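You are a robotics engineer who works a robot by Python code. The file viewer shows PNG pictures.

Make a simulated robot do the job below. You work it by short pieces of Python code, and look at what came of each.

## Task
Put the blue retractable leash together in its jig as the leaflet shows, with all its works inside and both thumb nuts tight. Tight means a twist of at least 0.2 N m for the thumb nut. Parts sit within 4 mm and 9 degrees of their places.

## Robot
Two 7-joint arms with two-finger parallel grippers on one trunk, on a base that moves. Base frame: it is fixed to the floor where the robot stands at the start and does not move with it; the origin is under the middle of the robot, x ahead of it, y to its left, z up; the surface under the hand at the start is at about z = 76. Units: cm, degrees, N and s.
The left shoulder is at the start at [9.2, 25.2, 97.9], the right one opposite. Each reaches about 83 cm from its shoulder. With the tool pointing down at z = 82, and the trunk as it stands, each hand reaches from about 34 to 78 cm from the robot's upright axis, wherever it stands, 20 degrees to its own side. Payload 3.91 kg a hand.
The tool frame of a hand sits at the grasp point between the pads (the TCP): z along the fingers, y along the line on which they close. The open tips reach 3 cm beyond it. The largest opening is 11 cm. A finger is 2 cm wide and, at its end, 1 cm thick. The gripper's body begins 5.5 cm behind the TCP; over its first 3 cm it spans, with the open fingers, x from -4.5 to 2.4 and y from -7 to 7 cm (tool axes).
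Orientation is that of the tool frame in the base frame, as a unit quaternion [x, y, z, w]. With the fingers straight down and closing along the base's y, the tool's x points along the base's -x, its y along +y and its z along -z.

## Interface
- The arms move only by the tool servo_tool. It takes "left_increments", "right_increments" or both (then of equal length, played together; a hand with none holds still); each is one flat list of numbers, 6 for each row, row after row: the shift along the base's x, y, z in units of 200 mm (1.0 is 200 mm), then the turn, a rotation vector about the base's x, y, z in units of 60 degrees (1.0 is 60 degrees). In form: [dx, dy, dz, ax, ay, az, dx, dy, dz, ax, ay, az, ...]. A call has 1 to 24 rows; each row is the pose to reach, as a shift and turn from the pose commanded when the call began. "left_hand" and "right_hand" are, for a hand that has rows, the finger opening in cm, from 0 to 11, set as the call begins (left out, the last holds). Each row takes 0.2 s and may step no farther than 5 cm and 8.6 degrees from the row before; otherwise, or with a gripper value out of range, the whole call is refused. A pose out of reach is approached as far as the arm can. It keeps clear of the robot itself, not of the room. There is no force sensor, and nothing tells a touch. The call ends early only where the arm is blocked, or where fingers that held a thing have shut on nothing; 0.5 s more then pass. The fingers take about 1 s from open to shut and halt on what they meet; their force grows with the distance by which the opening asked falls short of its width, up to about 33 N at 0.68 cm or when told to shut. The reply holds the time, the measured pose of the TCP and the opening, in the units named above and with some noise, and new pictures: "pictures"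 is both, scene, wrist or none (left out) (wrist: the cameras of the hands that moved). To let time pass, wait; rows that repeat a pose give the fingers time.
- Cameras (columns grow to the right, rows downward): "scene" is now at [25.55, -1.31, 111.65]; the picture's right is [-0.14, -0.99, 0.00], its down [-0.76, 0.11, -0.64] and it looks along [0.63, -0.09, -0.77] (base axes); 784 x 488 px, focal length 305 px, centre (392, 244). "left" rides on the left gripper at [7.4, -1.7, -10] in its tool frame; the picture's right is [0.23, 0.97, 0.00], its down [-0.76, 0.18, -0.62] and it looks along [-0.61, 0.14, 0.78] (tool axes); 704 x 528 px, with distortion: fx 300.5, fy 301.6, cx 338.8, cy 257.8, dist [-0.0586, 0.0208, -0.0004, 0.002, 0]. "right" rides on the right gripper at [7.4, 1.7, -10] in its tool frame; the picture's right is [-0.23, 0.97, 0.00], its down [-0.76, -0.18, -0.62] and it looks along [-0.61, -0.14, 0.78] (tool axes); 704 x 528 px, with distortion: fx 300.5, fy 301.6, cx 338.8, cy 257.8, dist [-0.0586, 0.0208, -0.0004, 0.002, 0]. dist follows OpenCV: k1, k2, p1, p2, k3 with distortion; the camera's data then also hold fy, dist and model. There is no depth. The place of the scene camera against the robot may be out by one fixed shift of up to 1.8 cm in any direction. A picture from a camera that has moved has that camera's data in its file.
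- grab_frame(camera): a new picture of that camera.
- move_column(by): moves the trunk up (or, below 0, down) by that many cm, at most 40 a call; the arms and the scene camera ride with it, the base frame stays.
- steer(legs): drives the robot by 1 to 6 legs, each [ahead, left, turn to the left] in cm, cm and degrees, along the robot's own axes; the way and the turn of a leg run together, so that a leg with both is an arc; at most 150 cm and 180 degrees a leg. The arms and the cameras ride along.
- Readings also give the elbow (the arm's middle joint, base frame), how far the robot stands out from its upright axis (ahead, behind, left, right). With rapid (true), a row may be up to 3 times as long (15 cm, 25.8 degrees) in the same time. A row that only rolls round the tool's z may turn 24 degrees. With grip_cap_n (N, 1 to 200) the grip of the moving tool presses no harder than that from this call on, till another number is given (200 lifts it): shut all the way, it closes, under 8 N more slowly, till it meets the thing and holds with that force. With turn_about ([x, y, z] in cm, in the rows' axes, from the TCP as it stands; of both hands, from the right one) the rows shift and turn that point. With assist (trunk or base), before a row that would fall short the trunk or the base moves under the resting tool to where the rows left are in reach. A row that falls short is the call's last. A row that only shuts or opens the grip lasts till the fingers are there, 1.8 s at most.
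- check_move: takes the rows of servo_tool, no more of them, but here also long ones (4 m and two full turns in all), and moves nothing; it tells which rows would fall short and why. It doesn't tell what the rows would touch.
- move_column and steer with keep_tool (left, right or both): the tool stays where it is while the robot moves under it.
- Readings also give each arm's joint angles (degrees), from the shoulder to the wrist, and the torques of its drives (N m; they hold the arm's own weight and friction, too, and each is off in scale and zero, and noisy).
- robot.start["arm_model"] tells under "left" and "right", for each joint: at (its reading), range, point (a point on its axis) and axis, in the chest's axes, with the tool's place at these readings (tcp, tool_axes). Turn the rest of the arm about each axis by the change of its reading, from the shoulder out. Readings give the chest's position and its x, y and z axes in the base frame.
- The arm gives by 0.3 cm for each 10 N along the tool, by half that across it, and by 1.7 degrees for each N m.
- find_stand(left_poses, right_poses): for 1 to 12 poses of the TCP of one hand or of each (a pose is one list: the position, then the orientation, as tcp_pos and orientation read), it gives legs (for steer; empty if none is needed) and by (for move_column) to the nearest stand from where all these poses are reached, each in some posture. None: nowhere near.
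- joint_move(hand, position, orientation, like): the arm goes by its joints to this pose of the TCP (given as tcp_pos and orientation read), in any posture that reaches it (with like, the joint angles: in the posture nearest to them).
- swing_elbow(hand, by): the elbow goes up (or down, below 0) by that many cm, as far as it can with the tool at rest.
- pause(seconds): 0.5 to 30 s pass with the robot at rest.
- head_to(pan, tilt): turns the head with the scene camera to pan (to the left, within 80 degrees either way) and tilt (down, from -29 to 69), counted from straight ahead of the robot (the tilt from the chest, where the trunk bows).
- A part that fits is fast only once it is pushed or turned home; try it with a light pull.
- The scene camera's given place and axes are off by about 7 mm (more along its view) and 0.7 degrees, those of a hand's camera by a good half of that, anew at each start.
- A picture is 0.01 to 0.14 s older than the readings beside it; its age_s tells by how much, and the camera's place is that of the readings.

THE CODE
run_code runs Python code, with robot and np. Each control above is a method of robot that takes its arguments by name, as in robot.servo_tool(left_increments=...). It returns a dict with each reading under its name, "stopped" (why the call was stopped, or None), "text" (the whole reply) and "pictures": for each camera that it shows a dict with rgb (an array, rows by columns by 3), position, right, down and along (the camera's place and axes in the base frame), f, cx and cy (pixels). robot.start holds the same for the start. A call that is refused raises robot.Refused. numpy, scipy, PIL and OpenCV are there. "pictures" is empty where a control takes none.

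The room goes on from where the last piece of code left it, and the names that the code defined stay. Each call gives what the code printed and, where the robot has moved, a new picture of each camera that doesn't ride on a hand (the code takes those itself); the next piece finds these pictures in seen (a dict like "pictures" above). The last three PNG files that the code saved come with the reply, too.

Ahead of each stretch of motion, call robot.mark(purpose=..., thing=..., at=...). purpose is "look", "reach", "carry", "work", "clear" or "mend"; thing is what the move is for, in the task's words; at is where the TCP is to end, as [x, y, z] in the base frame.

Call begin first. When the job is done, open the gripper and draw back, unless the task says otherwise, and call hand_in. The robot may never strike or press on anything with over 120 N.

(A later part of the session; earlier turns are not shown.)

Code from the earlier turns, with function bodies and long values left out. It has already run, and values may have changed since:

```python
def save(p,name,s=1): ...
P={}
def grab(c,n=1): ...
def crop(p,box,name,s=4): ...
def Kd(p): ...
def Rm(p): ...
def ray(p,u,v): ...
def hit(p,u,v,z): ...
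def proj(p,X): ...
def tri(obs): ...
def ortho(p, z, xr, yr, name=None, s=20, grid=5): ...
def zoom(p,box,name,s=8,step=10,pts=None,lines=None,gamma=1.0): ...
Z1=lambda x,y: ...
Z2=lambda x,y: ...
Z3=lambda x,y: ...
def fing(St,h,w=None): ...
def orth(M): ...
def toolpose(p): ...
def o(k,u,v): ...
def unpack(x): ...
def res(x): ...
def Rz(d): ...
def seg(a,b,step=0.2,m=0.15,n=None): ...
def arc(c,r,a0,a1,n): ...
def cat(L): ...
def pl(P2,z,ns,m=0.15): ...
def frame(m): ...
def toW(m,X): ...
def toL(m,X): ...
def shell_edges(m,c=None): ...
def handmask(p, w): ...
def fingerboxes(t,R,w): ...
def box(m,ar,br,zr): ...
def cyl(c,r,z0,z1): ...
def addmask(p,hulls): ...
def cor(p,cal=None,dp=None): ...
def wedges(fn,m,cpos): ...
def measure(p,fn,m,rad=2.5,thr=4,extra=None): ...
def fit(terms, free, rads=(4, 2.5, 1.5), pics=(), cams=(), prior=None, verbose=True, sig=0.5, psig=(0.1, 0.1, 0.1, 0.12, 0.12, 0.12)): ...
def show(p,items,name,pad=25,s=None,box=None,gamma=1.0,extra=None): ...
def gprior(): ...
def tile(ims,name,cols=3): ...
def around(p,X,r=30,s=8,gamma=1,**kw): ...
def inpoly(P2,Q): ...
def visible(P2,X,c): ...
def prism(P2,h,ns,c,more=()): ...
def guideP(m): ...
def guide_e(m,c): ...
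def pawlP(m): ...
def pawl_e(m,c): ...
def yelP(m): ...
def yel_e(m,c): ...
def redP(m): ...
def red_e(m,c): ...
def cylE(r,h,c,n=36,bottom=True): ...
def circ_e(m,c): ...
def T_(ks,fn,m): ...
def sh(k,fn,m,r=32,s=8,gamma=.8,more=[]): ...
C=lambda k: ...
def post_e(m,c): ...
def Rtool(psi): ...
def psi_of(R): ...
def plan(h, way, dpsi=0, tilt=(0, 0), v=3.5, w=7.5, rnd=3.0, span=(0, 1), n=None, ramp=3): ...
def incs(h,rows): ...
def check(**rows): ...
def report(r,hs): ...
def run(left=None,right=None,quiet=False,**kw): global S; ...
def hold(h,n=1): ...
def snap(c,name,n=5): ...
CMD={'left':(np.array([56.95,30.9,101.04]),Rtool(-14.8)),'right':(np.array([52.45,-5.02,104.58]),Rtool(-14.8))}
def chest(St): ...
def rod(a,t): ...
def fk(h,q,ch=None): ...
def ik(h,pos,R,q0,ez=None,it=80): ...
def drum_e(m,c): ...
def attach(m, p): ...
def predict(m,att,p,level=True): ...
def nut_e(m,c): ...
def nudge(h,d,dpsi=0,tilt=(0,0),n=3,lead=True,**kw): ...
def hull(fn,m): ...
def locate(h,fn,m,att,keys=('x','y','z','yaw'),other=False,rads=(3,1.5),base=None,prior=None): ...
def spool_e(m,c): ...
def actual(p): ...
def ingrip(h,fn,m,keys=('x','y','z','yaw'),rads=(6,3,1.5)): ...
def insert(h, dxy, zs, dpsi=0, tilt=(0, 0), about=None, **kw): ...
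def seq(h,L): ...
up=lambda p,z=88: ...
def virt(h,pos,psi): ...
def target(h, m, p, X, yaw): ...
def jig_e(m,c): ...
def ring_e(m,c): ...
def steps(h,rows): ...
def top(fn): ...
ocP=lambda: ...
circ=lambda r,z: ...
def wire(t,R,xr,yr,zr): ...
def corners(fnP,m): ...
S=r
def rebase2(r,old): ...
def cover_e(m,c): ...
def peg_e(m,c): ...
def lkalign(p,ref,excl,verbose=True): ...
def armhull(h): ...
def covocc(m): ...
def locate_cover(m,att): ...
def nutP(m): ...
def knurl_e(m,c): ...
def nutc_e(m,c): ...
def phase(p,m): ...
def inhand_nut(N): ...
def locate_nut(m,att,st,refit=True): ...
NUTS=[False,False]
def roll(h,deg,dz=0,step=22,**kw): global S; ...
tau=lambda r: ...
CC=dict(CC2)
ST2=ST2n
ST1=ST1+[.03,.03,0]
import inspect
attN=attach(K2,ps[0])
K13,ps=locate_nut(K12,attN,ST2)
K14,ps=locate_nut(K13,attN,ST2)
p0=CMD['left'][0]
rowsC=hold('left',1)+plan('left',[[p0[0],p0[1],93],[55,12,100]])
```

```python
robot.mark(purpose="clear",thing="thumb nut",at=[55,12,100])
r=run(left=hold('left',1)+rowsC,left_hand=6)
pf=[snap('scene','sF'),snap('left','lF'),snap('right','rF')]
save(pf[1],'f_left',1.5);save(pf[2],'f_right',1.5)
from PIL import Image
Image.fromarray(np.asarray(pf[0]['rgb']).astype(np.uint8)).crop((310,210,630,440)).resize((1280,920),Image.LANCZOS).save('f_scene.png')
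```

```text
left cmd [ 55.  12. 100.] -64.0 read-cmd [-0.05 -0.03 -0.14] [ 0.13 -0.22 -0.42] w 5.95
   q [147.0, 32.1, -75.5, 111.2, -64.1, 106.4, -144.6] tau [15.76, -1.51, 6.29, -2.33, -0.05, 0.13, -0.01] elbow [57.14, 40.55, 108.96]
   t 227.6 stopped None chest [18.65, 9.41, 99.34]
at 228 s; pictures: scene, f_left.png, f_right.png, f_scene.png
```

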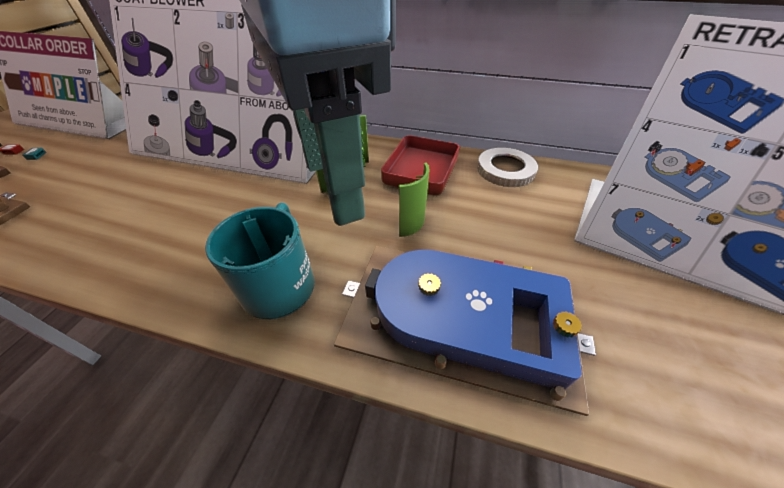

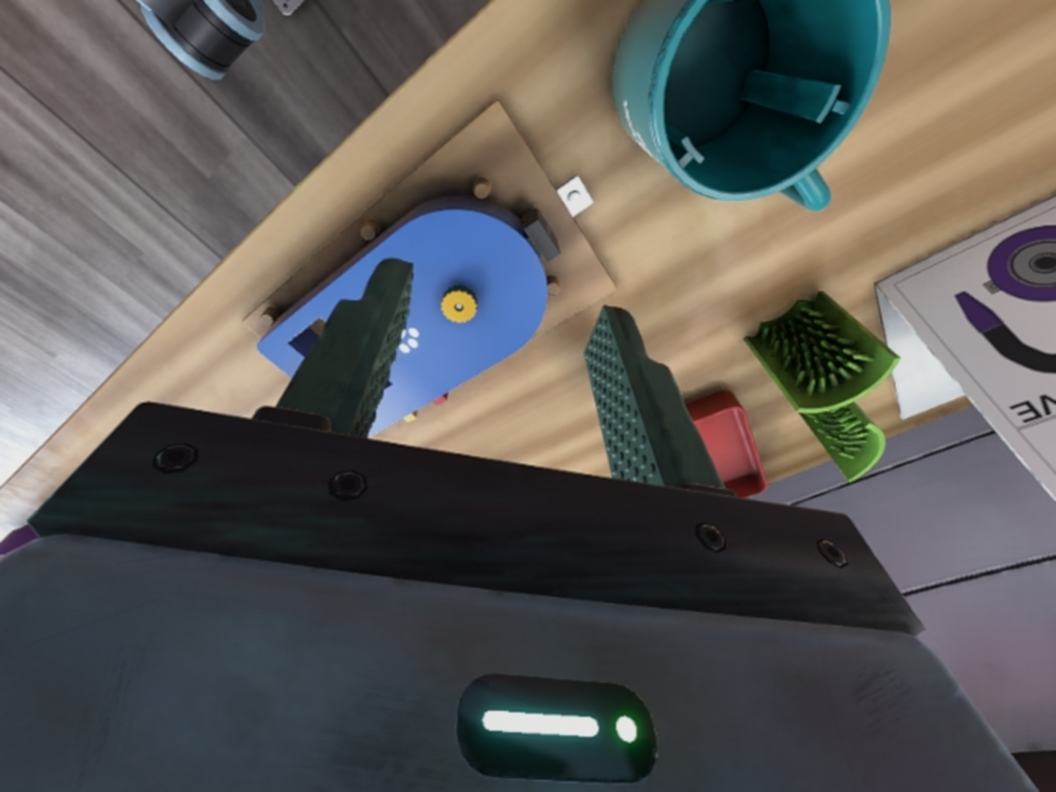

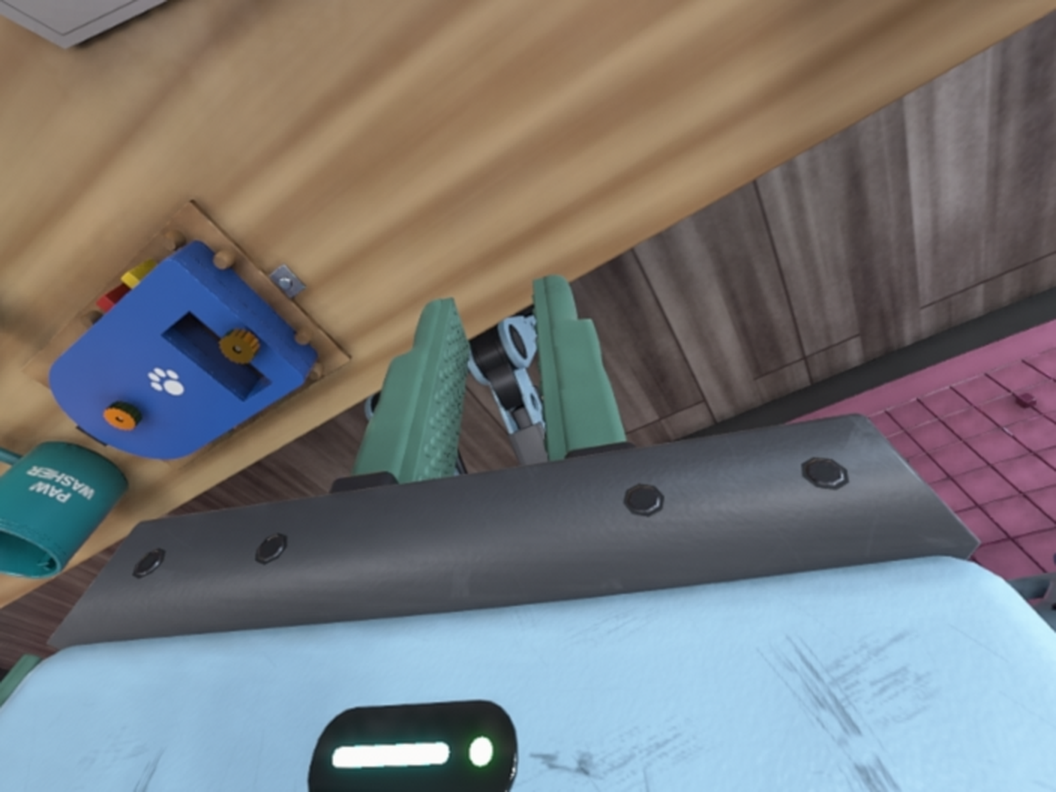

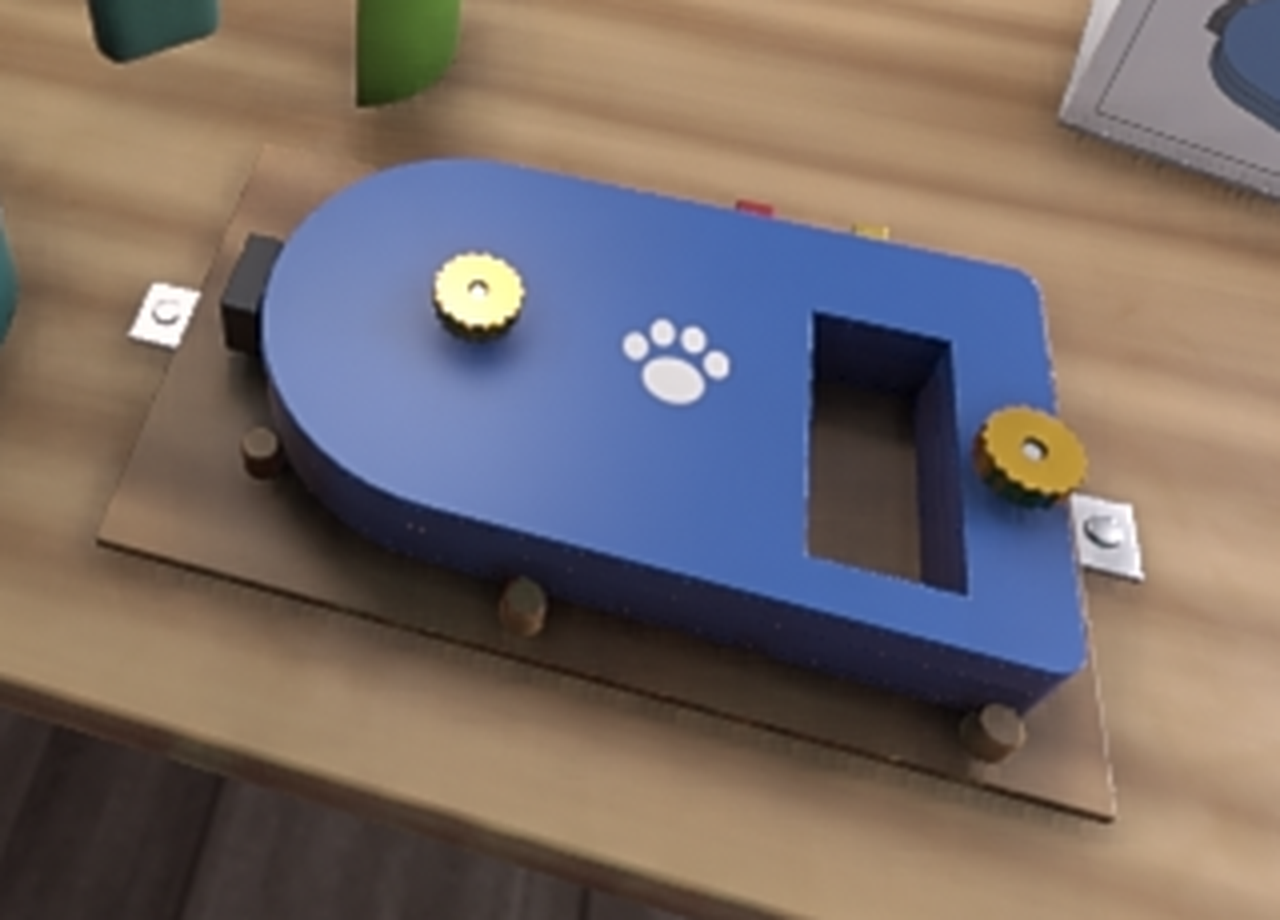

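```python
oc=[cyl(s_,1.35,80.3,81.7) for s_ in (ST1,ST2)]
for p in (pf[0],pf[2]):
    p['dp']=P[p['cam'][0]+'53']['dp'].copy();fit([(p,cover_e,CC,oc)],[],rads=(2,1.5),pics=[p],verbose=2)
for nm,st in (('axle nut',ST1),('handle nut',ST2)):
    M=dict(K14);M['x'],M['y']=float(st[0]),float(st[1])
    fit([(p,nutc_e,M) for p in (pf[0],pf[2])],[(M,'xyz')],rads=(2,1.5),sig=1.0)
    print(nm,'off stud',(frame(M)[0]-st).round(2),'top above cover %.2f'%(M['z']-CC['z']))
print({k:v for k,v in S.items() if 'tcp' in k or 'open' in k})
```

```text
n/med: [('sF', 171, 0.08)]
 n/med: [('rF', 169, 0.12)]
 n/med: [('sF', 82, 0.16), ('rF', 82, 0.12)]
   x=57.78(0.02) y=3.32(0.02) z=81.63(0.02)
axle nut off stud [0.03 0.   0.21] top above cover 1.32
 n/med: [('sF', 82, 0.18), ('rF', 79, 0.21)]
   x=52.70(0.01) y=-11.05(0.02) z=81.63(0.02)
handle nut off stud [-0.    0.03  0.2 ] top above cover 1.31
{'left_tcp_pos': [54.95, 11.97, 99.86], 'right_tcp_pos': [44.99, -33.01, 99.08]}
at 228 s; pictures: none, as the robot has not moved
```

Request:
hand_in()

```text
Handed in.
```

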